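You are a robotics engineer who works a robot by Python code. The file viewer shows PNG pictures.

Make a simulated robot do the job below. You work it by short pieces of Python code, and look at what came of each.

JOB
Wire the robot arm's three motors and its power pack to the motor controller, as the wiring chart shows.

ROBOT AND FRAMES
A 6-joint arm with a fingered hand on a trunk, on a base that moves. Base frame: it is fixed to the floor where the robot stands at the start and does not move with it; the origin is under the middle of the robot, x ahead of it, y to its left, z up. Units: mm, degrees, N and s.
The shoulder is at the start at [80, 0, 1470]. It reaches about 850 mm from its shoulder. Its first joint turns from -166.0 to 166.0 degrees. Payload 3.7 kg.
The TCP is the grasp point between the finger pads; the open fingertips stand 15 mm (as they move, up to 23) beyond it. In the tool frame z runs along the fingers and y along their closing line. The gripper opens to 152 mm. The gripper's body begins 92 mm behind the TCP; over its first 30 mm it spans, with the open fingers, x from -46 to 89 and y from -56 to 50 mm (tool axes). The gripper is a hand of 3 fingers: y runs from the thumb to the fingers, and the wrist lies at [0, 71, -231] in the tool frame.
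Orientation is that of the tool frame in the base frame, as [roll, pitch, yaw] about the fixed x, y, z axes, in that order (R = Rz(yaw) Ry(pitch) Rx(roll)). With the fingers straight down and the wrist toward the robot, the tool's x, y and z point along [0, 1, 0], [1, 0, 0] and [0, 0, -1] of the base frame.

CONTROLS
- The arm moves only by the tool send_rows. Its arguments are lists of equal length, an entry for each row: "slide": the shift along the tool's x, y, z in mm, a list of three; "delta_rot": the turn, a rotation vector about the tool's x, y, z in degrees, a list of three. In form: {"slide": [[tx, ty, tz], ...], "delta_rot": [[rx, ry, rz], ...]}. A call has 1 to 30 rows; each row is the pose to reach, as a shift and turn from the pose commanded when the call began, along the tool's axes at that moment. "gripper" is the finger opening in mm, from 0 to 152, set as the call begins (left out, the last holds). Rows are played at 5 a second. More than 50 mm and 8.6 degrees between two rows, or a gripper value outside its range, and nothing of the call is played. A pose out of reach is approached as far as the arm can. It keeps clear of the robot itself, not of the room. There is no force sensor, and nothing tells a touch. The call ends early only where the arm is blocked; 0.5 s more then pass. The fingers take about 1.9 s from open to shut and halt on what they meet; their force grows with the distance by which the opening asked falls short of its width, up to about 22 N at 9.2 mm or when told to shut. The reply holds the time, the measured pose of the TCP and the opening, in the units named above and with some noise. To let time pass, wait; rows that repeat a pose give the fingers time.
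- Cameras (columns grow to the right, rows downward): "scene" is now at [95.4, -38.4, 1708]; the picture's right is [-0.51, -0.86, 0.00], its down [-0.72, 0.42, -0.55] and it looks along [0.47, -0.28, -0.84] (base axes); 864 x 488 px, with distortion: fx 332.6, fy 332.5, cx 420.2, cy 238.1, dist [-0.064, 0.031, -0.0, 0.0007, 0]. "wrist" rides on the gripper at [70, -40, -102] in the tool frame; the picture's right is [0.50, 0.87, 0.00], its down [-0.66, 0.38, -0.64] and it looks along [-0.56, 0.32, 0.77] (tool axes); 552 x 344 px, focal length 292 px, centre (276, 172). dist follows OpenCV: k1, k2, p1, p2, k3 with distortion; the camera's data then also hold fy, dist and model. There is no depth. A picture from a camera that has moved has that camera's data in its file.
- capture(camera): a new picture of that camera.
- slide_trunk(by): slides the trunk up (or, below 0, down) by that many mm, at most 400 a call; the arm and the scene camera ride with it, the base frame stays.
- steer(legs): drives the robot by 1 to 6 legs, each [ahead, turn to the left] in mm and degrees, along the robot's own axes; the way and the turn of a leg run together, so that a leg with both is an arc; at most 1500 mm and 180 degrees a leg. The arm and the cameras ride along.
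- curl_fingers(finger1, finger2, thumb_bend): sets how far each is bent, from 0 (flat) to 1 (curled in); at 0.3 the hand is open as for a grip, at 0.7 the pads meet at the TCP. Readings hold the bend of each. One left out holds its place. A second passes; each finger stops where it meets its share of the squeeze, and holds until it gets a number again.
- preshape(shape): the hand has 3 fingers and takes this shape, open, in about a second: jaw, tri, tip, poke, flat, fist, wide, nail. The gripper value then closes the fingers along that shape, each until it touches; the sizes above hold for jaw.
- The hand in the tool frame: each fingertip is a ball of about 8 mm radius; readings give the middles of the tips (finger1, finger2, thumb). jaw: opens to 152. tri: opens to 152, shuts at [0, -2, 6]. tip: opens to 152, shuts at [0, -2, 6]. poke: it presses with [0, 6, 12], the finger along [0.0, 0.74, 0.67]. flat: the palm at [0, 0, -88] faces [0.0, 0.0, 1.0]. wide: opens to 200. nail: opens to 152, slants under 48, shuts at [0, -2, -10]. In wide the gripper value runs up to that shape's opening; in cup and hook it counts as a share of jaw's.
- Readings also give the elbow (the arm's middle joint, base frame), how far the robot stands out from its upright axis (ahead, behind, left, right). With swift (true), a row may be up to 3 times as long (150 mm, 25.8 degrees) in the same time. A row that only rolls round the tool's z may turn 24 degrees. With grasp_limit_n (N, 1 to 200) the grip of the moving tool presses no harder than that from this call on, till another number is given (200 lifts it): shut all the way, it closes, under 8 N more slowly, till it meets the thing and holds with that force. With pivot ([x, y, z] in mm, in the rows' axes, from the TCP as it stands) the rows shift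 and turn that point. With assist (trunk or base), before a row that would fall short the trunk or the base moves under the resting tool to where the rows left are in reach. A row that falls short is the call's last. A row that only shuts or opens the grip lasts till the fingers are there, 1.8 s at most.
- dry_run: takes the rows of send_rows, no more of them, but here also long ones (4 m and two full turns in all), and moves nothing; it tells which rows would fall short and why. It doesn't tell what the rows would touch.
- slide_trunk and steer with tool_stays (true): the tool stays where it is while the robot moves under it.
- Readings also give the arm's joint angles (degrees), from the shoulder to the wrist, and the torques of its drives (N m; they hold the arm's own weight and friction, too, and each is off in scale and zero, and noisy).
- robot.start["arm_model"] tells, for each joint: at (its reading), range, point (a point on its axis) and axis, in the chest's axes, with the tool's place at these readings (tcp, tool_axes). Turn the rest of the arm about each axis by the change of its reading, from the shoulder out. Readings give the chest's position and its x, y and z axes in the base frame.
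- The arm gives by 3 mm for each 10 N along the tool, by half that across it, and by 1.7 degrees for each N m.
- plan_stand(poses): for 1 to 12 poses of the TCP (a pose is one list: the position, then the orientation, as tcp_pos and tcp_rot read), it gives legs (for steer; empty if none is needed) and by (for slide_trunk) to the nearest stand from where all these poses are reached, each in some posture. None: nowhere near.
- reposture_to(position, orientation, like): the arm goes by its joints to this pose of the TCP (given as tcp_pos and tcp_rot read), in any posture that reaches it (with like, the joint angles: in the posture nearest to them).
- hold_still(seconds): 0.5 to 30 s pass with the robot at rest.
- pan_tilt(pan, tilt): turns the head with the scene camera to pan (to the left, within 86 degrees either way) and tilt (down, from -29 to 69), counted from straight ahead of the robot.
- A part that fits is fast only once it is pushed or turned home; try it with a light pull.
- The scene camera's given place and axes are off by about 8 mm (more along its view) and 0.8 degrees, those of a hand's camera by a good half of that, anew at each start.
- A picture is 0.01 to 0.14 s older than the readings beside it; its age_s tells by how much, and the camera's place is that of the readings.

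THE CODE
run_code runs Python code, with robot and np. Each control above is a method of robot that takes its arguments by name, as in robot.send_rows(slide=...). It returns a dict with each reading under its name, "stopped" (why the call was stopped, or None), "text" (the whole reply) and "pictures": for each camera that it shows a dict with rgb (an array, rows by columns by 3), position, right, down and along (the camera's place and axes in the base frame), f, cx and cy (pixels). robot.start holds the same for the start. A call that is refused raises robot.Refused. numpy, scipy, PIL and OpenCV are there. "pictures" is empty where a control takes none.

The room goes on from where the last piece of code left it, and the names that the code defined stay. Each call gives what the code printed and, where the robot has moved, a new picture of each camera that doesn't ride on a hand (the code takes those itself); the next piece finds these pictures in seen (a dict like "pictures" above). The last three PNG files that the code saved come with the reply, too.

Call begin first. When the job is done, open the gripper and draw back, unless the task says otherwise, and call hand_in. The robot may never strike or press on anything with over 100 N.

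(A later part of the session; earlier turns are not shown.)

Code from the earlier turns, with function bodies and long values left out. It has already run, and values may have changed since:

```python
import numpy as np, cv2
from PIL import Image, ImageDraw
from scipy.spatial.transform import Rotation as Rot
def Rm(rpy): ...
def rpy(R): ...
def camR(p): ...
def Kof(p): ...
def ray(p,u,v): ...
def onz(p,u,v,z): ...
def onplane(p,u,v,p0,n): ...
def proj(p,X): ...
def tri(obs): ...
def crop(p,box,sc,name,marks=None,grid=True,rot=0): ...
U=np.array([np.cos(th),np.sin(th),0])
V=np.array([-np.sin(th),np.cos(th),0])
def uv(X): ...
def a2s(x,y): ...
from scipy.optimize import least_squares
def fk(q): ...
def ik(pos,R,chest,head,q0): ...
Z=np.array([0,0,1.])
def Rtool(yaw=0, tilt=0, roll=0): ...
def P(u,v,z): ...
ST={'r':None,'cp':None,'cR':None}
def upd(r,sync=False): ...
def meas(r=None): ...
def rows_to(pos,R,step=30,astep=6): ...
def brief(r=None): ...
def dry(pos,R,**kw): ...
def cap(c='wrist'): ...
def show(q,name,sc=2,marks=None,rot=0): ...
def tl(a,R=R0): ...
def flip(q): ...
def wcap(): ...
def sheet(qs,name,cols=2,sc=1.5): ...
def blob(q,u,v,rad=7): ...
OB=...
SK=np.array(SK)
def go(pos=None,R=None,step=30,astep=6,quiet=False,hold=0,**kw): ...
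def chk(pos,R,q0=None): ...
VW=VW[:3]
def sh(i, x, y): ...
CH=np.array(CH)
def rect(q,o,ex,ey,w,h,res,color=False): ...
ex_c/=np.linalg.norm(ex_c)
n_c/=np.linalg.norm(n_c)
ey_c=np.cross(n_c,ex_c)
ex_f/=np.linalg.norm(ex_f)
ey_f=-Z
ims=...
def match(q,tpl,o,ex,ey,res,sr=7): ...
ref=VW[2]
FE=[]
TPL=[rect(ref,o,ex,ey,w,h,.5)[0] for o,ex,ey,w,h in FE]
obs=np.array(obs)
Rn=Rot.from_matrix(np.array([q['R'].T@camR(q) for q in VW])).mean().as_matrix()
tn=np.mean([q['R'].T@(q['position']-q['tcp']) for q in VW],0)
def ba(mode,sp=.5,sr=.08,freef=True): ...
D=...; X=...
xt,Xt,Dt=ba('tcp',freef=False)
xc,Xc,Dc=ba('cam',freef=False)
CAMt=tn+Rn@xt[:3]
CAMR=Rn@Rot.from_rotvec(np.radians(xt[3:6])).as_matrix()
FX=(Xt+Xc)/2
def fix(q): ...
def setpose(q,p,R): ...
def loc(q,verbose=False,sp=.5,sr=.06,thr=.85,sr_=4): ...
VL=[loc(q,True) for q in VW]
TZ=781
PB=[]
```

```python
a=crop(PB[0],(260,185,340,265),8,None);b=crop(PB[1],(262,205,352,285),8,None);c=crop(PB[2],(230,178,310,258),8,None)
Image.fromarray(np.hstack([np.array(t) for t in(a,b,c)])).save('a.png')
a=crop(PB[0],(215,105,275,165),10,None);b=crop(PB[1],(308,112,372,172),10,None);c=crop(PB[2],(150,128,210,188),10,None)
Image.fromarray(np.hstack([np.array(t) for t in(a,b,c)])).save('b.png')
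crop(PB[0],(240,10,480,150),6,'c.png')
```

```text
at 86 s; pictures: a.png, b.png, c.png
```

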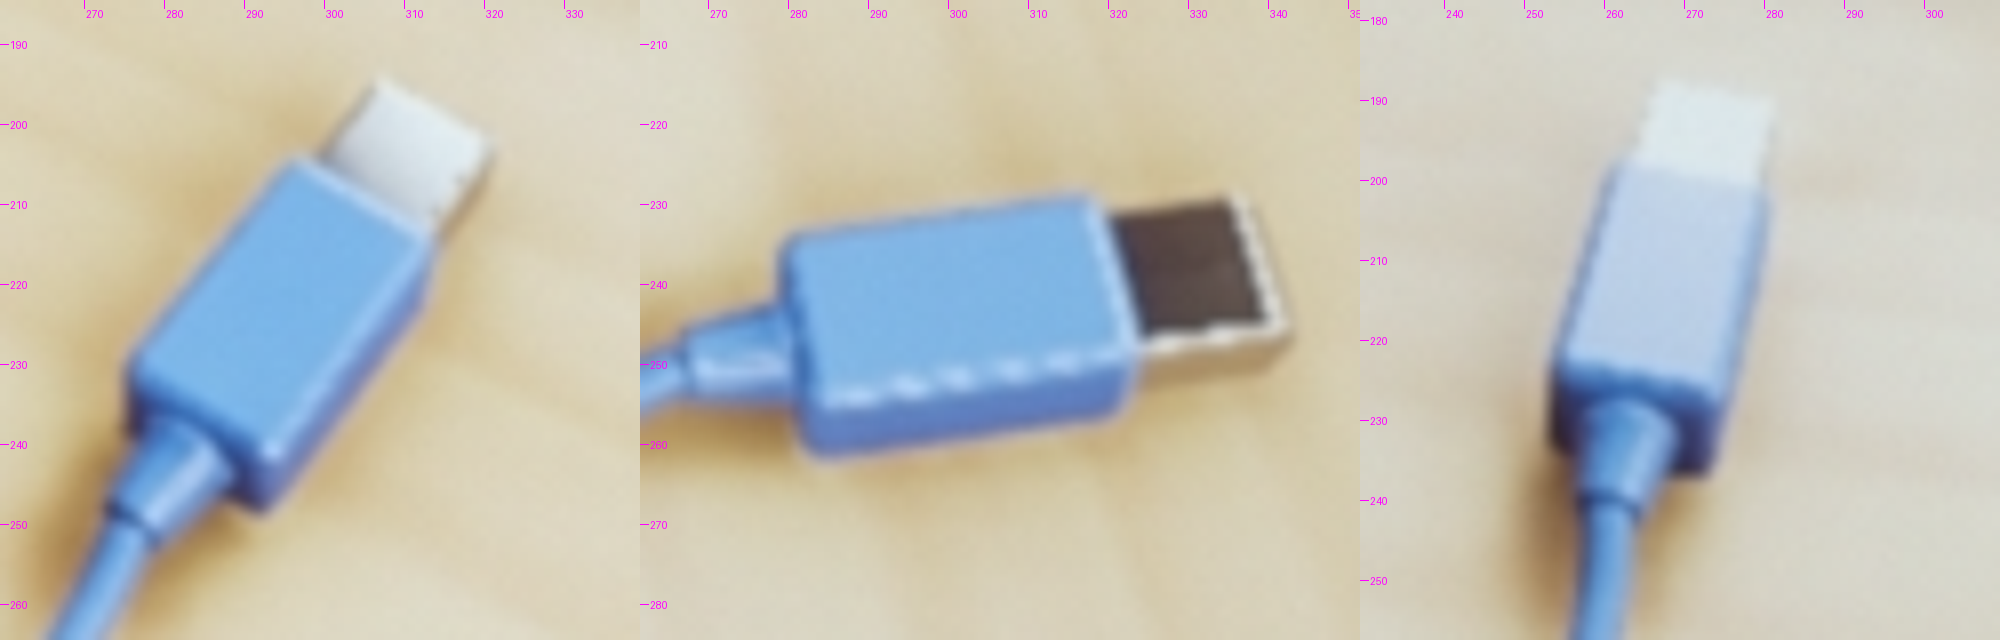

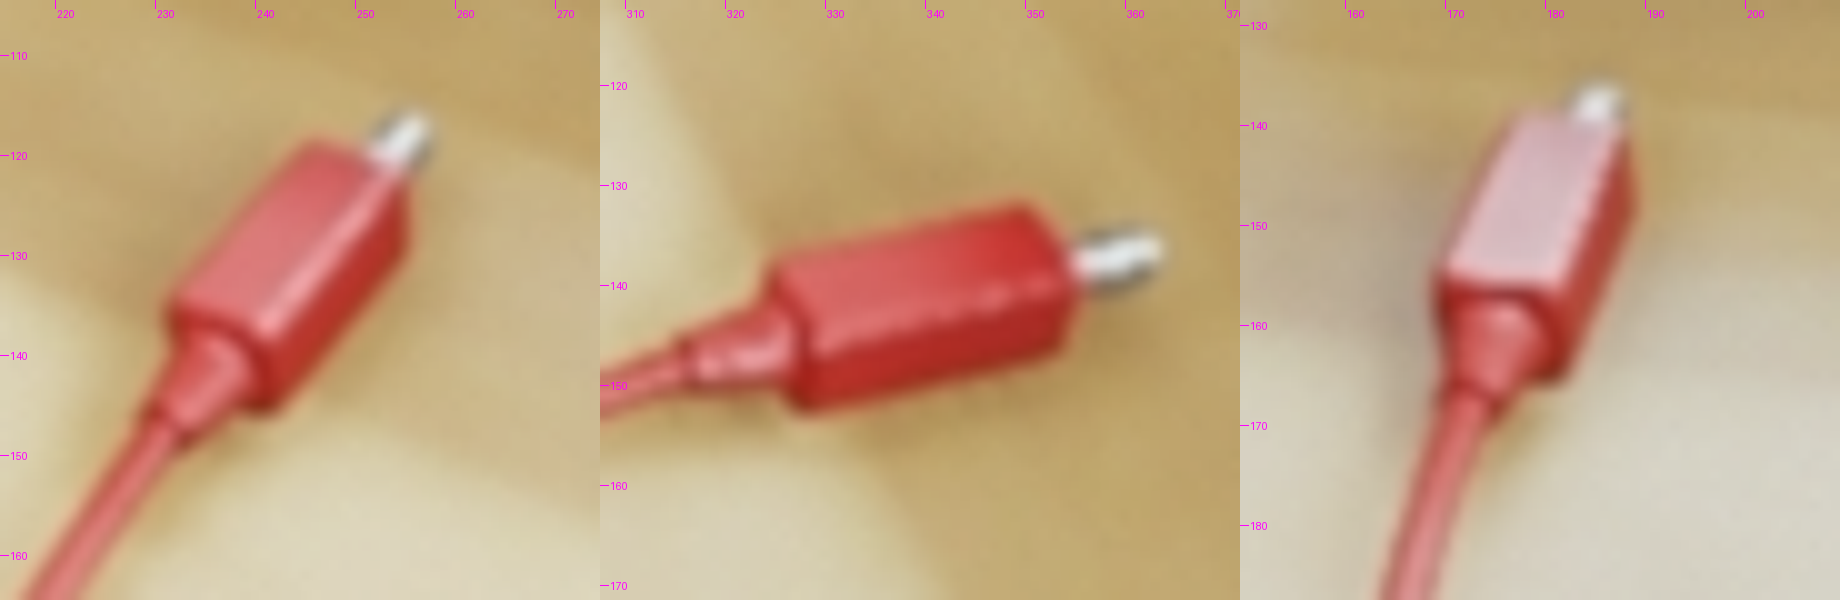

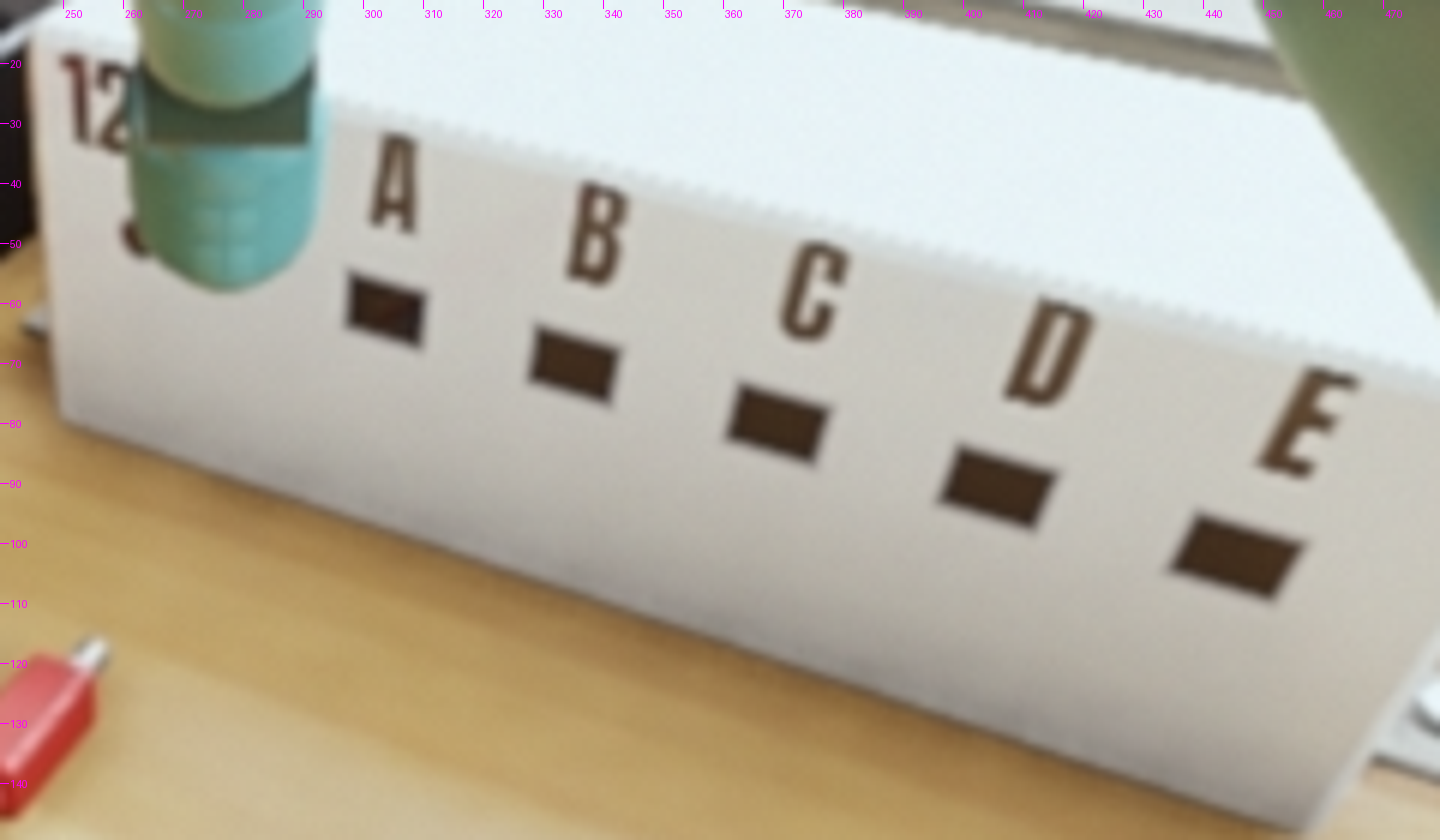

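```python
def Rplug(yaw,pitch=0,roll=0):
    return np.array([U,V,Z]).T@Rot.from_euler('ZYX',[yaw,pitch,roll],degrees=True).as_matrix()
# plug frame: origin at the middle of the body's front face, x toward the tip, y left, z up
def corner(n,d):
    L,W,H,l,w,h=d
    if n=='tip': return np.array([l,0,0.])
    sy={'l':1,'r':-1}[n[1]];sz={'t':1,'b':-1}[n[2]]
    return np.array({'f':[0,sy*W/2,sz*H/2],'r':[-L,sy*W/2,sz*H/2],'s':[l,sy*w/2,sz*h/2],'j':[0,sy*w/2,sz*h/2]}[n[0]])
def cpix(box0,sc,off,pts): return {k:(box0[0]+(x-off)/sc-.5,box0[1]+y/sc-.5) for k,(x,y) in pts.items()}
def fitbox(views,x0,d0,freed=True):
    def f(x):
        R=Rplug(x[3],x[4],x[5]);o=P(*x[:3]);d=x[6:]
        e=[(proj(q,o+R@corner(n,d))[0]-np.array(t))/.4 for q,pts in views for n,t in pts.items()]
        return np.r_[np.ravel(e),x[4:6]/1.,(d-d0)/(5 if freed else .01)]
    s=least_squares(f,np.r_[x0,0,0,d0]);print(s.x,'rms px',np.sqrt(np.mean(s.fun[:-8]**2))*.4);return s.x
vb=[(PB[0],cpix((260,185),8,0,dict(flt=(295,153),frt=(440,237),rlt=(123,362),rrt=(272,455),rrb=(263,518),slt=(381,74),srt=(497,146)))),
(PB[1],cpix((262,205),8,640,dict(flt=(1093,193),frt=(1143,352),rlt=(782,235),rrt=(815,408),rrb=(812,464),frb=(1122,417),slt=(1242,193),srt=(1294,333),srb=(1270,372)))),
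(PB[2],cpix((230,178),8,1360,dict(flt=(1613,160),frt=(1773,186),rlt=(1550,357),rrt=(1727,392),rrb=(1710,480),rlb=(1545,445),slt=(1660,77),srt=(1775,97))))]
xb=fitbox(vb,[660,-236,786,-5],np.array([25,15,10,11,12,7.5]))
vr=[(PB[0],cpix((215,105),10,0,dict(flt=(312,135),rlt=(165,305),rrt=(265,335),rrb=(268,420),frb=(412,252),tip=(423,122)))),
(PB[1],cpix((308,112),10,600,dict(flt=(1027,198),frt=(1085,278),rlt=(765,262),rrt=(808,348),rrb=(797,418),frb=(1062,353),tip=(1162,245)))),
(PB[2],cpix((150,128),10,1240,dict(flt=(1522,112),rlt=(1435,275),rrt=(1560,287),rrb=(1563,385),frb=(1640,212),tip=(1603,92))))]
xr=fitbox(vr,[718,-155,786,5],np.array([25,11,11,9,5,5]))
def wire(q,o,R,d,I,box,sc,col=(255,0,255),pin=False):
    D=ImageDraw.Draw(I)
    def pp(X): t=proj(q,o+R@np.array(X))[0]; return ((t[0]-box[0]+.5)*sc,(t[1]-box[1]+.5)*sc)
    for a,b in ([('r','f')]+([] if pin else [('j','s')])):
        ring=['lt','rt','rb','lb']
        for i in range(4):
            for n1,n2 in[(a+ring[i],b+ring[i]),(a+ring[i],a+ring[i-1]),(b+ring[i],b+ring[i-1])]:
                D.line([pp(corner(n1,d)),pp(corner(n2,d))],fill=col)
    if pin:
        for x in(0,d[3]):
            D.line([pp([x,d[4]/2*np.cos(t),d[4]/2*np.sin(t)]) for t in np.linspace(0,2*np.pi,17)],fill=col)
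        D.line([pp([0,0,0]),pp([d[3],0,0])],fill=col)
    return I
def over(q,o,R,d,half=40,sc=8,pin=False,col=(255,0,255),w=True):
    c=proj(q,o-R[:,0]*6)[0];box=[int(c[0]-half),int(c[1]-half),int(c[0]-half)+2*half,int(c[1]-half)+2*half]
    I=crop(q,box,sc,None)
    if w: wire(q,o,R,d,I,box,sc,col,pin)
    return np.array(I)
Image.fromarray(np.vstack([np.hstack([over(q,P(*xb[:3]),Rplug(*xb[3:6]),xb[6:],40,7) for q in PB]),np.hstack([over(q,P(*xr[:3]),Rplug(*xr[3:6]),xr[6:],28,10,True,(0,0,255)) for q in PB])])).save('a.png')
print(np.array([uv(t) for t in FX[:6]]))
```

```text
[ 658.92 -236.28  785.73   -5.93    1.13    0.25   24.42   14.03   10.43   12.25   11.65    7.47] rms px 0.36178295155625073
[ 717.86 -155.24  785.87    3.6     0.52    1.25   24.16    9.43    9.25   11.01    5.      5.  ] rms px 0.3374989592982027
[[ 780.82 -130.13  819.44]
 [ 780.79 -173.04  819.31]
 [ 780.75 -202.99  819.26]
 [ 780.86 -232.97  819.21]
 [ 780.84 -262.9   819.17]
 [ 780.84 -292.88  819.11]]
at 86 s; pictures: a.png
```

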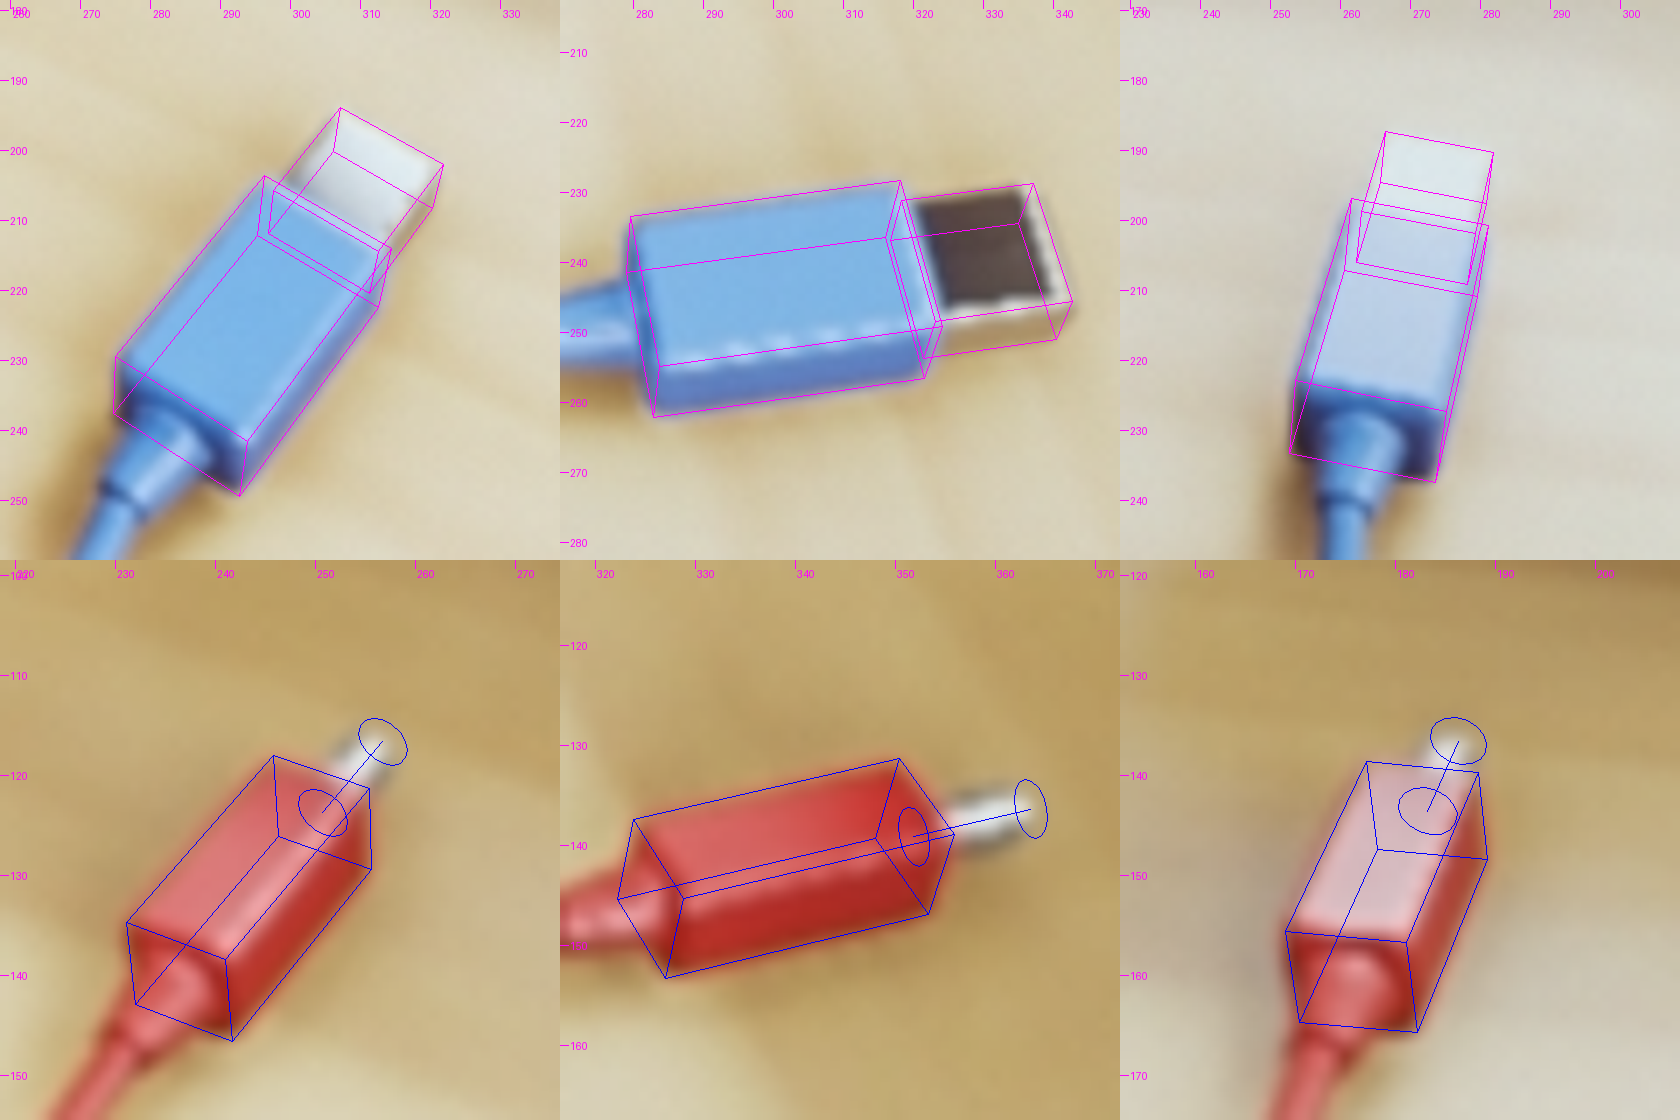

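```python
go(P(610,-240,900),Rtool(0,10))
ST['r']=robot.preshape(shape='jaw')
HP=[]
go(gripper=20,hold=3);HP.append(wcap())
for b in [(0.7,0.7,0.6),(0.62,0.62,0.0),(0.62,0.62,1.0),(0.62,0.0,0.62),(0.62,1.0,0.62)]:
    if b[2]==1.0:
        robot.curl_fingers(finger1=.3,finger2=.3);r=robot.curl_fingers(thumb_bend=1.0); print('thumb curled',r['bend'],r['fingertips']); ST['r']=r;HP.append(wcap()); robot.curl_fingers(thumb_bend=.3);continue
    if b[1]==1.0: continue
    r=robot.curl_fingers(finger1=b[0],finger2=b[1],thumb_bend=b[2]);ST['r']=r
    print(b,r['bend'],r['fingertips'],r['finger_gap']);HP.append(wcap())
sheet(HP,'a.png',cols=2,sc=1.5)
```

```text
t 87.7 uvz [ 609.13 -238.84  901.1 ] err [-0.87  1.16  1.1 ] rerr [-0.09  0.03 -0.12] gap 197.9 q [13.4, 15.0, 0.0, 106.4, -35.8, -97.5, -115.1] stop None
t 92.0 uvz [ 609.35 -238.87  900.9 ] err [-0.65  1.13  0.9 ] rerr [-0.09  0.03 -0.22] gap 20.1 q [13.4, 15.0, 0.0, 106.4, -35.8, -97.5, -114.9] stop None
(0.7, 0.7, 0.6) [0.69, 0.7, 0.6] [[8.0, 4.6, 6.7], [-7.4, 4.0, 7.0], [0.9, -26.6, 6.9]] 17.6
(0.62, 0.62, 0.0) [0.62, 0.62, 0.36] [[19.8, 11.8, 5.5], [-20.1, 11.6, 6.1], [0.3, -95.9, -2.1]] 94.3
thumb curled [0.29, 0.3, 0.34] [[72.7, 42.1, 6.2], [-72.9, 42.1, 6.9], [0.0, -35.9, 11.4]]
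(0.62, 0.0, 0.62) [0.53, 0.01, 0.62] [[32.0, 19.2, 11.3], [-99.5, 56.9, -11.7], [0.5, -35.0, 11.6]] 47.6
at 99 s; pictures: scene, a.png
```

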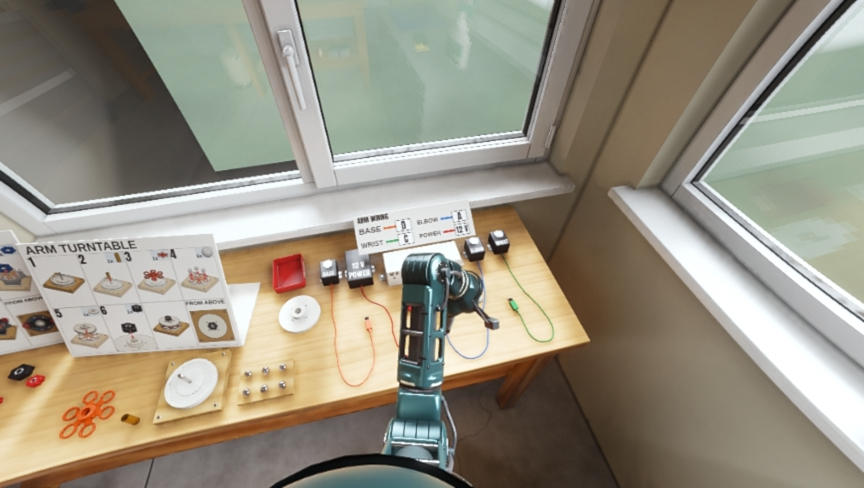

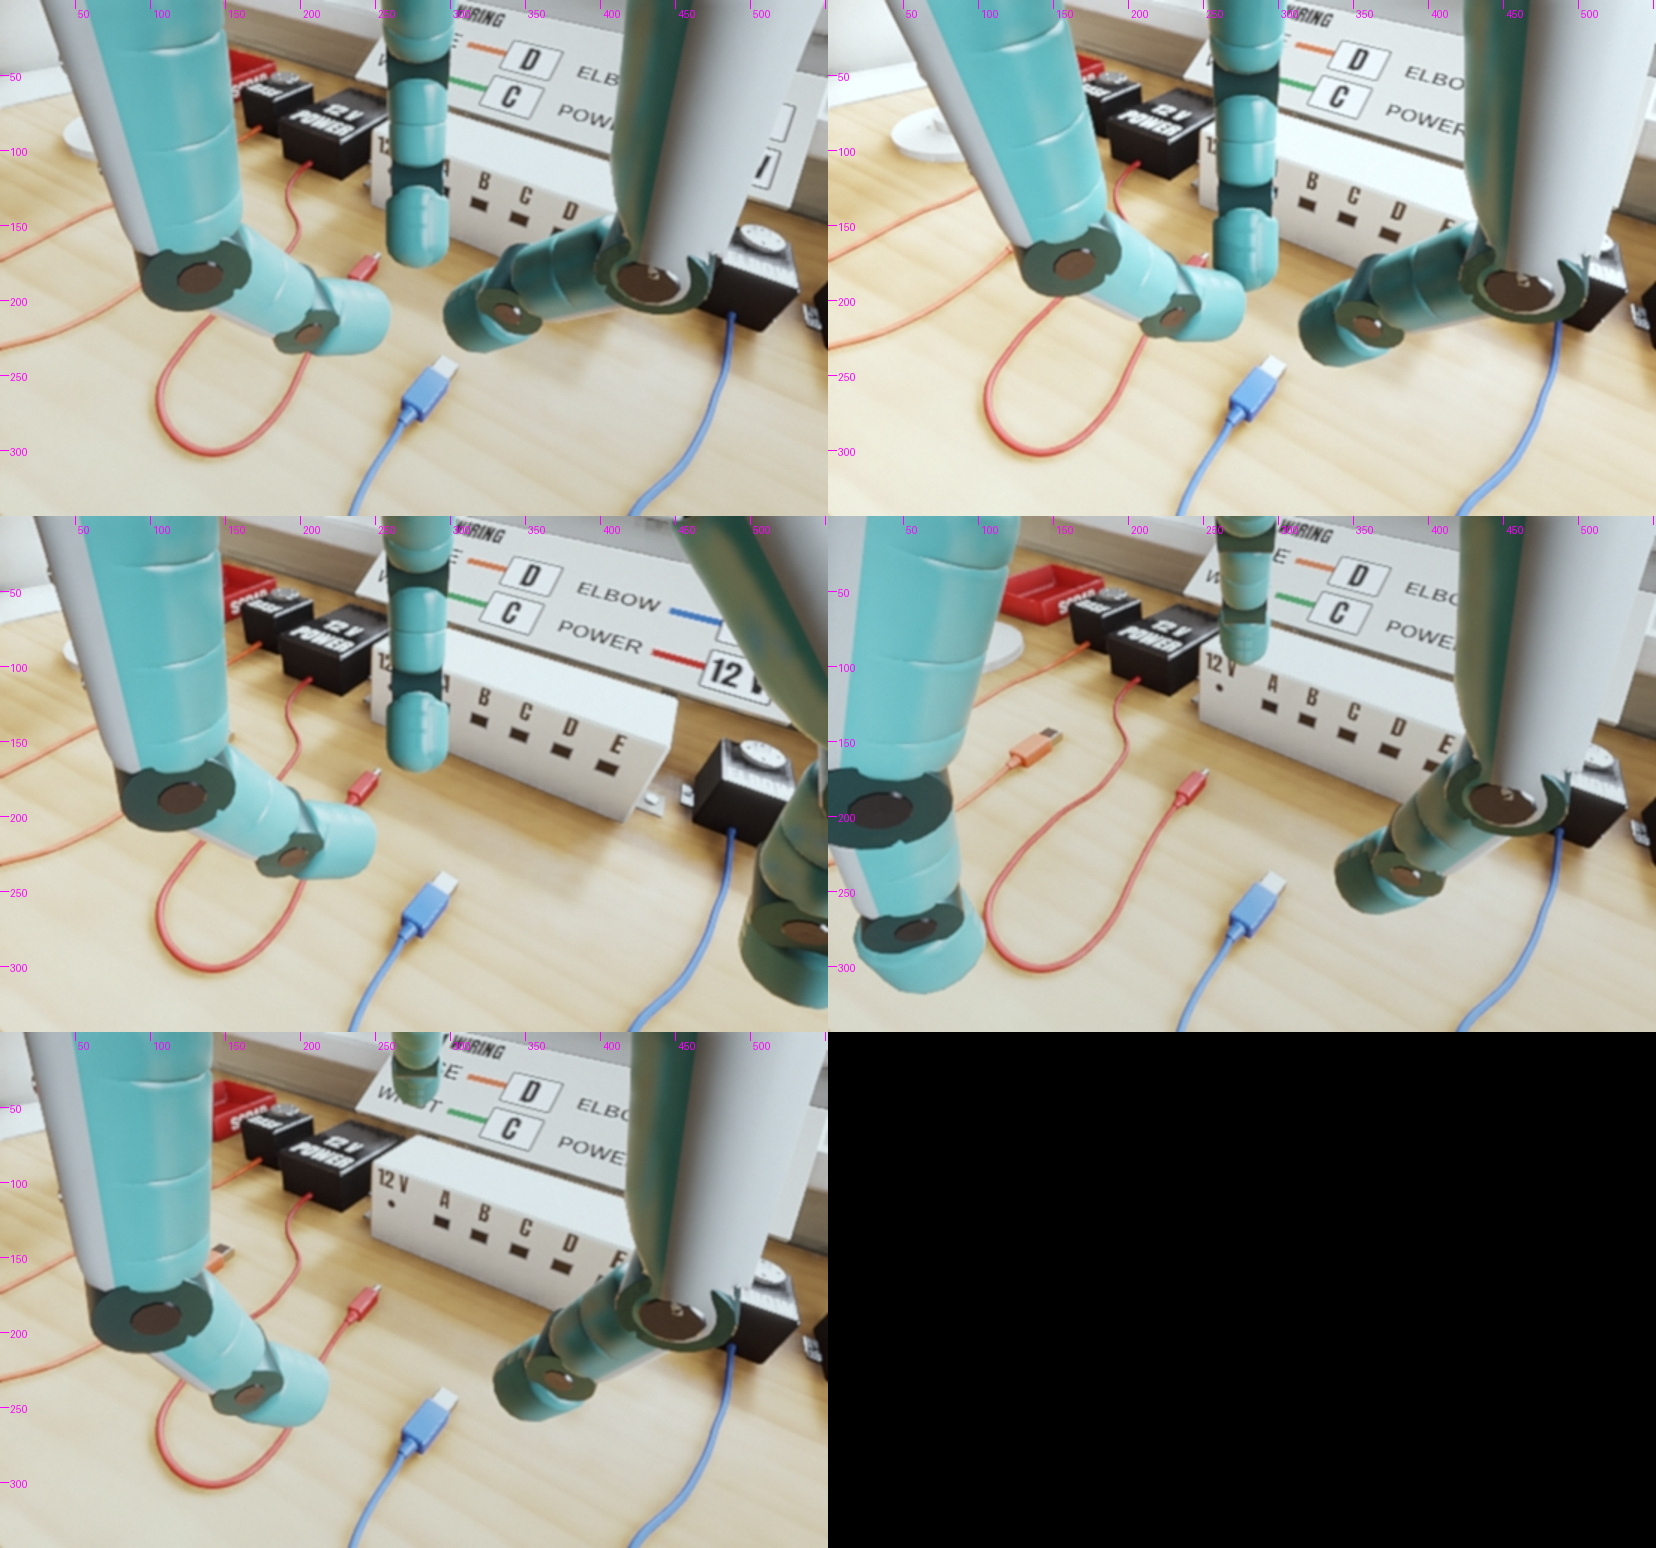

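```python
ST['r']=robot.preshape(shape='nail'); go(gripper=20,hold=3); HN=wcap()
ST['r']=robot.preshape(shape='jaw'); go(gripper=60,hold=3); HJ=wcap()
def toolcam(q):
    t=dict(q); setpose(t,CAMt,CAMR); return t
er=np.array([.866,.5,0]);et=np.array([.5,-.866,0])
def prof(q,off):
    t=toolcam(q); res=.2
    im,_=rect(t,er*35+Z*-25+et*off,er,Z,90,100,res,True)
    I=Image.fromarray(np.clip(im,0,255).astype(np.uint8));D=ImageDraw.Draw(I)
    for x in range(-10,81,10): D.line([(x+10)/res,0,(x+10)/res,500],fill=(255,0,255) if x==0 else (90,90,90));D.text(((x+10)/res+2,2),str(x),fill=(255,0,0))
    for z in range(-70,25,10): D.line([0,(z+75)/res,450,(z+75)/res],fill=(255,0,255) if z==0 else (90,90,90));D.text((2,(z+75)/res),str(z),fill=(255,0,0))
    tp=np.array(q['tips'][0]);x=(tp@er+10)/res;y=(tp[2]+75)/res;D.ellipse([x-40,y-40,x+40,y+40],outline=(255,0,0))
    return np.array(I)
Image.fromarray(np.vstack([np.hstack([prof(q,o) for q in (HP[0],HP[1],HJ,HN)]) for o in (0,8)])).save('a.png')
```

```text
t 103.5 uvz [ 609.35 -238.87  900.8 ] err [-0.65  1.13  0.8 ] rerr [-0.09  0.03 -0.22] gap 18.8 q [13.4, 15.0, 0.0, 106.4, -35.8, -97.5, -114.9] stop None
t 107.0 uvz [ 609.35 -238.87  900.8 ] err [-0.65  1.13  0.8 ] rerr [-0.09  0.03 -0.22] gap 59.1 q [13.4, 15.0, 0.0, 106.4, -35.8, -97.5, -114.9] stop None
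at 107 s; pictures: scene, a.png
```

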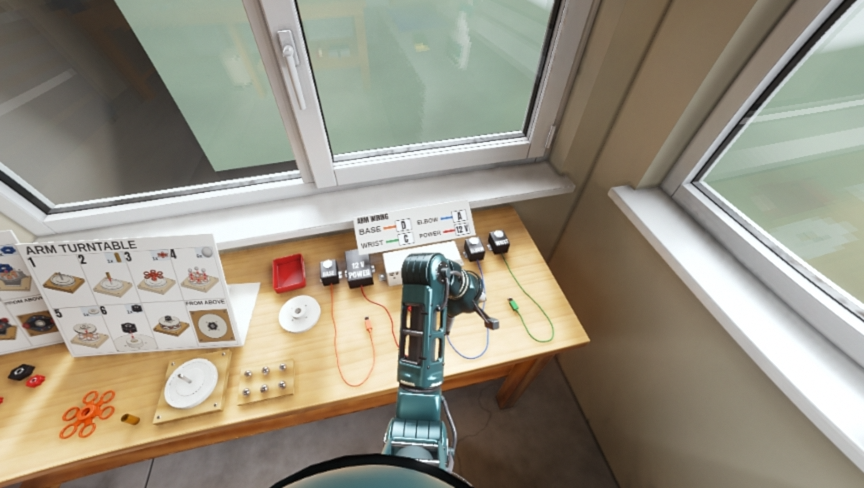

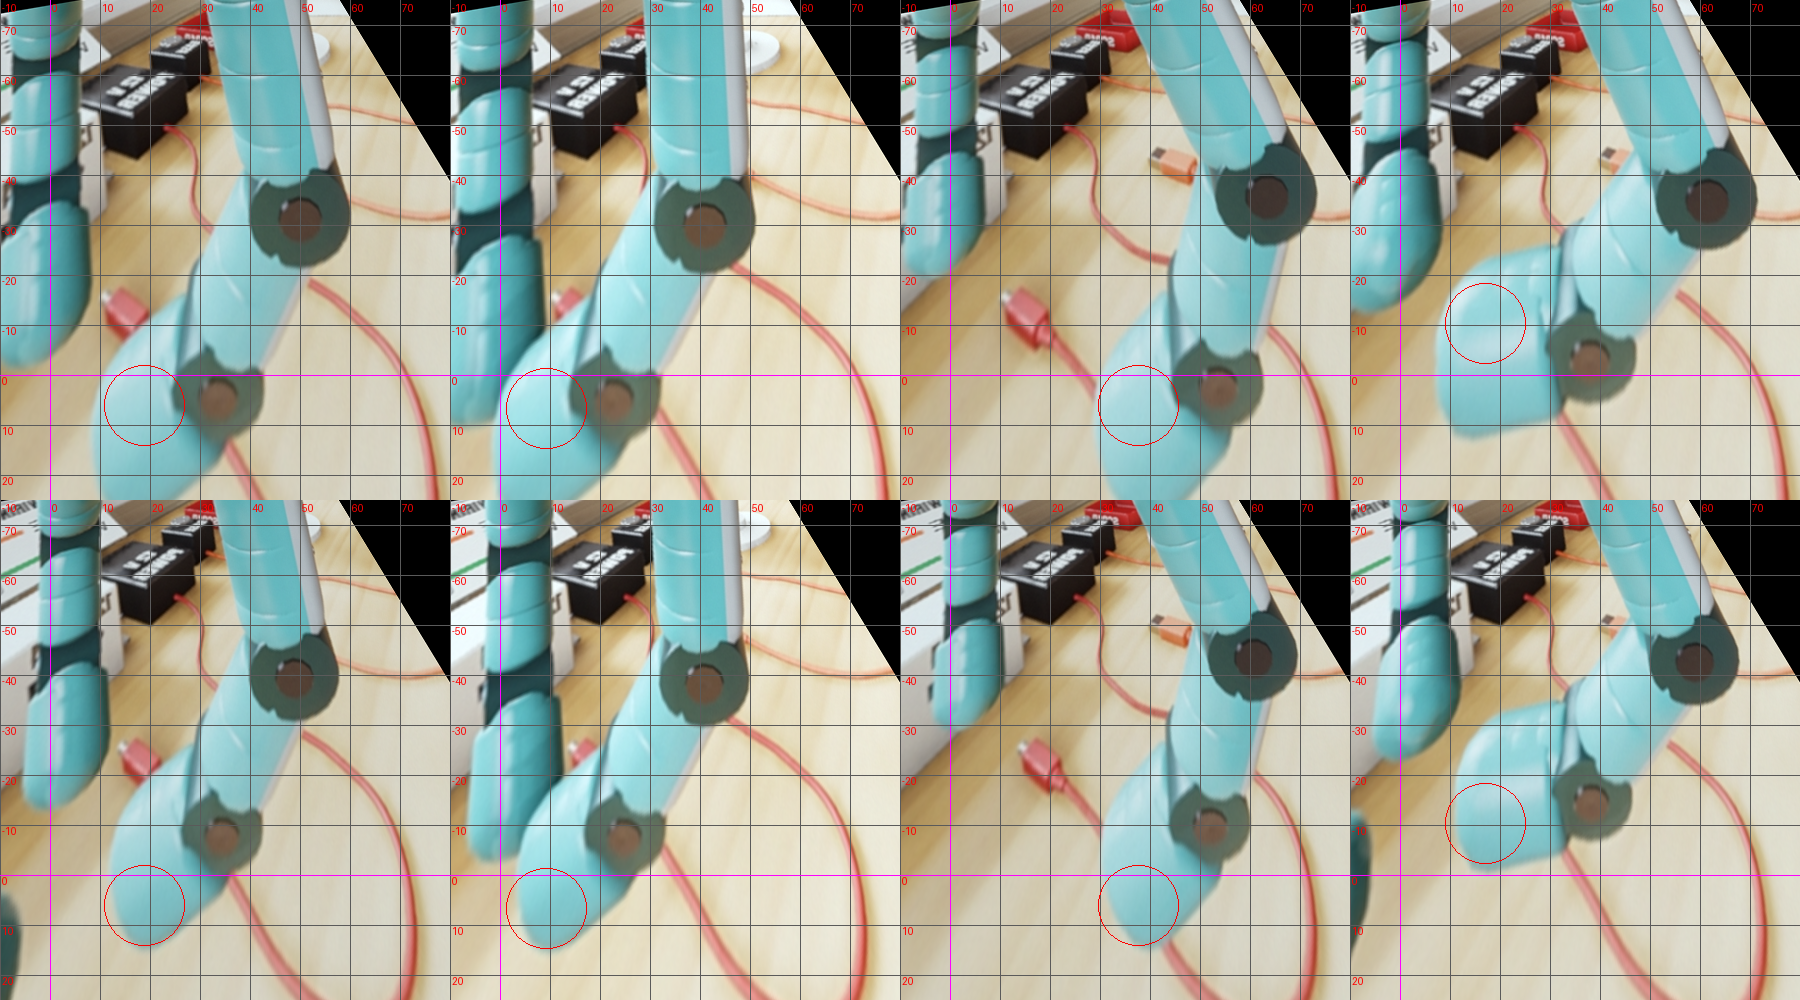

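```python
EF=np.array([-.866025,.5,0]); EL=np.array([.5,.866025,0])   # tool axes: forward (toward finger 2), left (toward finger 1)
def Rpin(yaw=0,tilt=22,roll=0,pitch=0):
    Rp=Rplug(yaw,pitch,roll)
    T=np.array([EF,EL,[0,0,-1.]])      # tool -> plug frame, untilted
    return Rp@Rot.from_rotvec([0,-np.radians(tilt),0]).as_matrix()@T
print(np.linalg.det(Rpin()),uv(Rpin()[:,2]))
r=ST['r'];ch=np.array(r['chest position']);hd=r['robot x, y, heading'][2]
for dz in (0,50,90):
    print('dz',dz)
    for (u,v,z,y) in [(650,-234,797,-6),(650,-234,860,-6),(670,-35,797,3),(670,-35,860,3),(640,-440,797,20),(705,-155,797,4),(775,-130,830,0),(775,-263,830,0),(700,-130,860,0)]:
        q,e=ik(P(u,v,z),Rpin(y,23),ch+Z*dz,hd,r['joint angles']);print((u,v,z),q,round(e,1))
```

```text
0.999999300625 [ 0.37 -0.   -0.93]
dz 0
(650, -234, 797) [ 12.28  16.1    0.    81.19 -33.29 -90.75 -64.61] 0.0
(650, -234, 860) [  12.28   17.29    0.     93.18  -34.09 -101.73  -71.95] 0.0
(670, -35, 797) [ -15.59   17.17    0.     79.59  -34.01 -100.75  -48.66] 0.0
(670, -35, 860) [ -15.59   18.27    0.     91.68  -36.22 -111.56  -56.55] 0.0
(640, -440, 797) [  41.52   35.35    0.     48.77  -16.97  -54.1  -111.14] 0.0
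(705, -155, 797) [  1.63  22.03   0.    72.01 -33.37 -88.38 -62.28] 0.0
(775, -130, 830) [ -2.41  37.45   0.    52.09 -33.83 -89.1  -53.1 ] 0.0
(775, -263, 830) [ 12.53  43.11   0.    41.04 -33.44 -76.33 -62.62] 0.0
(700, -130, 860) [  -2.31   22.27    0.     85.35  -35.   -103.99  -63.44] 0.0
dz 50
(650, -234, 797) [ 12.28  17.1    0.    68.76 -33.74 -81.21 -58.29] 0.0
(650, -234, 860) [ 12.28  16.14   0.    83.95 -33.34 -93.09 -66.15] 0.0
(670, -35, 797) [-15.59  18.29   0.    66.94 -33.34 -91.14 -42.24] 0.0
(670, -35, 860) [ -15.59   17.19    0.     82.38  -34.34 -103.07  -50.28] 0.0
(640, -440, 797) [ 41.5   46.64   0.    13.5  -26.86 -31.62 -97.93] 0.8
(705, -155, 797) [  1.63  23.82   0.    58.05 -34.17 -78.26 -55.48] 0.0
(775, -130, 830) [ -2.41  42.4    0.    30.99 -35.05 -75.75 -43.9 ] 0.0
(775, -263, 830) [ 12.65  50.63   0.    13.5  -38.4  -58.86 -49.62] 6.9
(700, -130, 860) [ -2.31  21.51   0.    75.66 -33.99 -95.38 -57.44] 0.0
dz 90
(650, -234, 797) [ 12.28  19.71   0.    55.6  -35.13 -72.49 -52.17] 0.0
(650, -234, 860) [ 12.28  16.39   0.    74.88 -33.39 -85.72 -61.3 ] 0.0
(670, -35, 797) [-15.59  21.09   0.    53.35 -33.69 -82.14 -36.28] 0.0
(670, -35, 860) [-15.59  17.51   0.    73.19 -33.52 -95.72 -45.26] 0.0
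(640, -440, 797) [ 41.23  42.8    0.    13.5  -34.34 -26.25 -89.34] 22.6
(705, -155, 797) [  1.63  28.07   0.    41.28 -36.37 -68.02 -47.93] 0.0
(775, -130, 830) [ -2.09  46.34   0.    13.5  -38.19 -62.53 -34.94] 13.0
(775, -263, 830) [ 13.    46.78   0.    13.5  -40.61 -53.07 -45.68] 25.9
(700, -130, 860) [ -2.31  22.21   0.    65.82 -33.85 -87.78 -52.34] 0.0
at 107 s; pictures: none, as the robot has not moved
```

```python
def curl(wait=0.5,**kw):
    r=robot.curl_fingers(**kw)
    if wait: r=robot.hold_still(seconds=wait)
    ST['r']=r; print('bend',r['bend'],'tips',r['fingertips'],'gap',r['finger_gap']); return r
def Gof(r): return -EF*r/2+np.array([0,0,6.])
def gpose(o,yaw,xg,h,r,tilt=23):
    R=Rpin(yaw,tilt); g=o+Rplug(yaw)@np.array([xg,0,0]); g[2]=TZ+h
    return g-R@Gof(r),R
def tcpcam(q):  # tool pose implied by the localised camera
    R=camR(q)@CAMR.T; return q['position']-R@CAMt,R
def tipsw(q=None):
    p,R=meas() if q is None else tcpcam(q)
    return np.array([uv(p+R@np.array(t)) for t in ST['r']['fingertips']])
TZ=780.7
curl(finger1=.62,finger2=0.,thumb_bend=.62,wait=1.5)
ob=P(*xb[:3]);yb=xb[3]
pos,R=gpose(ob,yb,-16,8.3+35,17.3)
go(pos,R,hold=2);upd(robot.hold_still(seconds=.5));brief()
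q=loc(wcap(),True);print(tipsw(q),tipsw())
I=show(q,None,2.5);wire(q,ob,Rplug(*xb[3:6]),xb[6:],I,(0,0),2.5);I.save('a.png')
```

```text
bend [0.62, 0.0, 0.62] tips [[19.7, 12.4, 6.0], [-98.7, 56.9, -13.1], [-0.2, -23.9, 5.7]] gap 25.8
t 111.6 uvz [ 649.15 -233.33  834.1 ] err [0.55 1.87 1.2 ] rerr [-0.28 -0.33 -0.33] gap 25.8 q [12.0, 16.1, 0.0, 89.4, -33.8, -97.5, -68.5] stop None
t 112.1 uvz [ 648.86 -233.42  834.2 ] err [0.26 1.79 1.3 ] rerr [-0.17 -0.14 -0.27] gap 25.8 q [12.1, 16.0, 0.0, 89.5, -33.8, -97.5, -68.7] stop None
loc n 15 d [ 0.27  0.24 -0.05 -0.05 -0.05 -0.  ] rms 0.05139955136755073
[[ 642.91 -210.28  824.57]
 [ 747.17 -242.33  891.39]
 [ 637.47 -251.32  824.55]] [[ 643.51 -212.15  824.37]
 [ 747.84 -244.14  891.12]
 [ 638.08 -253.19  824.36]]
at 112 s; pictures: scene, a.png
```

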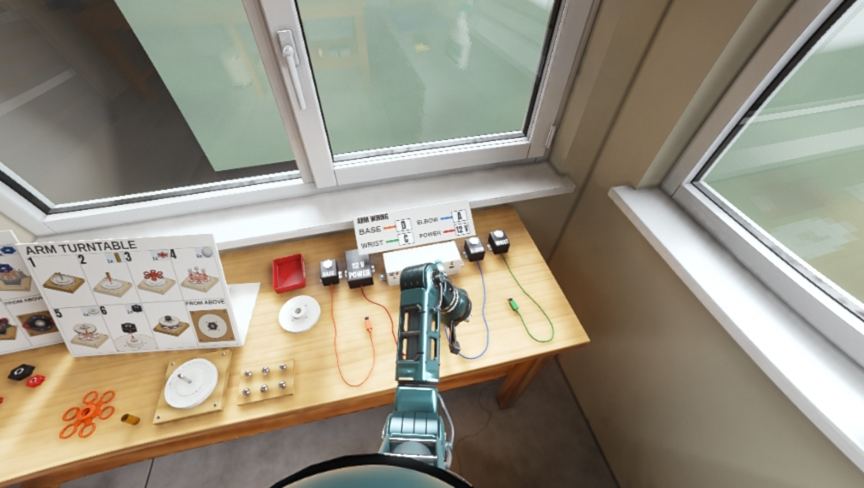

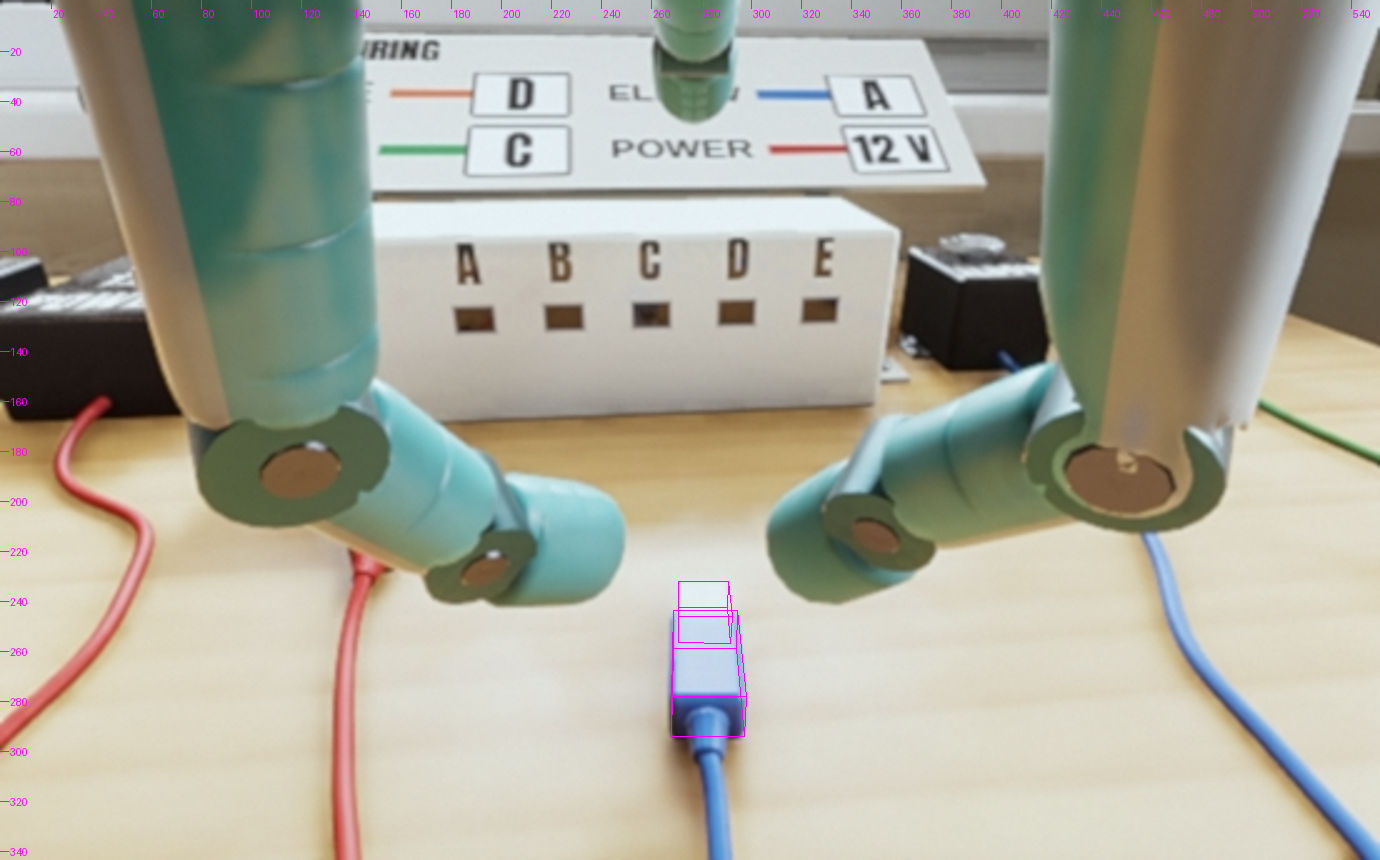

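```python
def rel(du=0,dv=0,dz=0,**kw):
    return go(ST['cp']+P(du,dv,dz),None,**kw)
def look(name='a.png',box=(176,130,376,290),sc=6,wait=.5,plug=None,verbose=True):
    if wait: ST['r']=robot.hold_still(seconds=wait)
    q=loc(wcap(),verbose)
    I=crop(q,box,sc,None)
    if plug is not None: wire(q,plug[0],plug[1],plug[2],I,box,sc,pin=len(plug)>3)
    if name: I.save(name)
    p,R=tcpcam(q)
    if verbose: print('tcp(cam)',uv(p),'meas',uv(meas()[0]),'cmd',uv(ST['cp']),'tq',ST['r']['joint torques'])
    return q
ST['cp']=ST['cp']+P(0,1.6,1.4)
rel(0,-2.6,-20,step=10)
rel(0,0,-12,step=4)
q=look(plug=(ob,Rplug(*xb[3:6]),xb[6:]));print(tipsw(q))
print(proj(toolcam(q),[Gof(17.3),np.array([-98.7,56.9,-13.1])]))
```

```text
t 113.2 uvz [ 648.96 -235.48  814.3 ] err [ 0.36  0.73 -0.  ] rerr [-0.17 -0.14 -0.27] gap 25.8 q [12.4, 15.9, 0.0, 85.3, -33.5, -93.8, -66.6] stop None
t 114.3 uvz [ 647.69 -235.44  802.3 ] err [-0.9   0.76 -0.  ] rerr [-0.17 -0.14 -0.27] gap 25.8 q [12.5, 15.8, 0.0, 82.9, -33.4, -91.6, -65.2] stop None
loc n 12 d [ 0.09  0.58  0.17 -0.04  0.03  0.04] rms 0.05408250374498869
tcp(cam) [ 648.41 -234.18  802.68] meas [ 648.01 -235.45  802.5 ] cmd [ 648.6  -236.21  802.3 ] tq [0.23, 14.93, -0.1, 3.68, -0.33, 0.17, 0.06]
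[[ 643.06 -212.9   792.84]
 [ 747.36 -244.92  859.63]
 [ 637.63 -253.94  792.84]]
[[275.58 207.43]
 [275.61  34.86]]
at 115 s; pictures: scene, a.png
```

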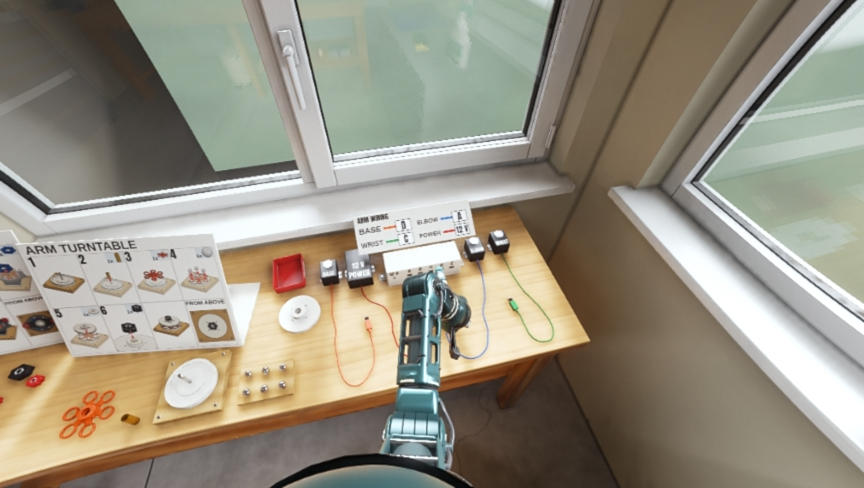

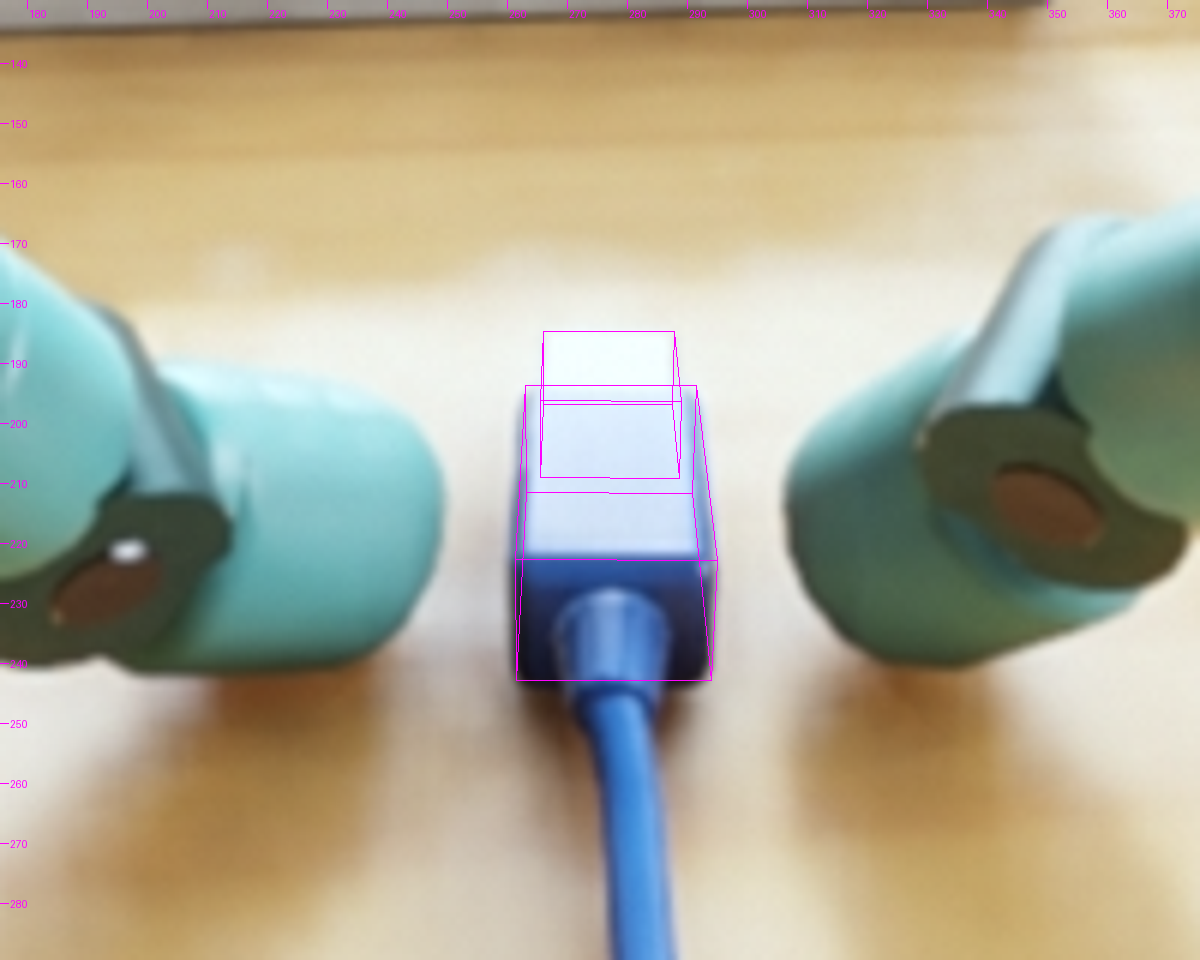

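```python
curl(finger1=.635,thumb_bend=.635)
def tshift(q0,q1,box):
    x0,y0,x1,y1=box; a=q0['rgb'][y0:y1,x0:x1].astype(np.float32).mean(2); b=q1['rgb'][y0-12:y1+12,x0-12:x1+12].astype(np.float32).mean(2)
    m=cv2.matchTemplate(b,a,cv2.TM_CCOEFF_NORMED);_,sc,_,(x,y)=cv2.minMaxLoc(m)
    if x in(0,24) or y in(0,24): return np.array([x-12.,y-12]),0
    dx=.5*(m[y,x-1]-m[y,x+1])/(m[y,x-1]-2*m[y,x]+m[y,x+1]);dy=.5*(m[y-1,x]-m[y+1,x])/(m[y-1,x]-2*m[y,x]+m[y+1,x])
    return np.array([x+dx-12,y+dy-12]),round(sc,2)
q0=look(None,verbose=False);qp=q0
for i in range(5):
    rel(dz=-1,quiet=True);q=look(None,verbose=False)
    print(i,uv(tcpcam(q)[0]),'plug px',tshift(qp,q,(260,205,296,245)),'f1',tshift(q0,q,(175,205,215,245))[0],'th',tshift(q0,q,(315,190,365,232))[0],ST['r']['joint torques'],tipsw(q)[[0,2],2]-TZ);qp=q
q=look(plug=(ob,Rplug(*xb[3:6]),xb[6:]))
```

```text
bend [0.63, 0.0, 0.63] tips [[19.3, 10.8, 6.3], [-98.7, 56.9, -13.1], [-0.1, -21.7, 6.1]] gap 22.1
0 [ 648.47 -234.21  802.06] plug px (array([-0.09, -0.99], dtype=float32), 1.0) f1 [-0.05  0.05] th [ 0.   -0.01] [0.26, 14.69, -0.21, 3.83, -0.3, 0.2, 0.09] [11.08 11.55]
1 [ 648.6  -234.24  800.88] plug px (array([-0.01, -1.93], dtype=float32), 1.0) f1 [-0.12  0.07] th [-0.03 -0.03] [0.13, 14.61, -0.04, 3.62, -0.31, 0.2, 0.06] [ 9.89 10.36]
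2 [ 648.66 -234.31  800.34] plug px (array([-0.16, -1.02], dtype=float32), 1.0) f1 [-0.17  0.1 ] th [ 0.14 -0.27] [0.11, 13.88, -0.14, 3.14, -0.23, 0.12, 0.04] [9.34 9.46]
3 [ 648.38 -234.52  800.37] plug px (array([-0.46, -0.23], dtype=float32), 0.99) f1 [-1.09  0.41] th [-0.7  -0.22] [-0.16, 12.57, -0.14, 2.82, -0.09, 0.14, -0.03] [9.35 9.6 ]
4 [ 647.1  -236.    801.16] plug px (array([-3.68, -0.01], dtype=float32), 0.99) f1 [-0.34  0.75] th [-9.27 -1.98] [-0.78, 12.03, -0.06, 2.0, 0.32, 0.22, -0.06] [9.49 9.79]
loc n 12 d [-0.36  0.42  0.21  0.02 -0.01  0.  ] rms 0.0785784764160192
tcp(cam) [ 648.64 -234.24  798.96] meas [ 648.44 -235.85  799.  ] cmd [ 648.6  -236.21  797.3 ] tq [0.64, 12.68, -0.03, 2.88, -0.23, 0.13, 0.02]
at 122 s; pictures: scene, a.png
```

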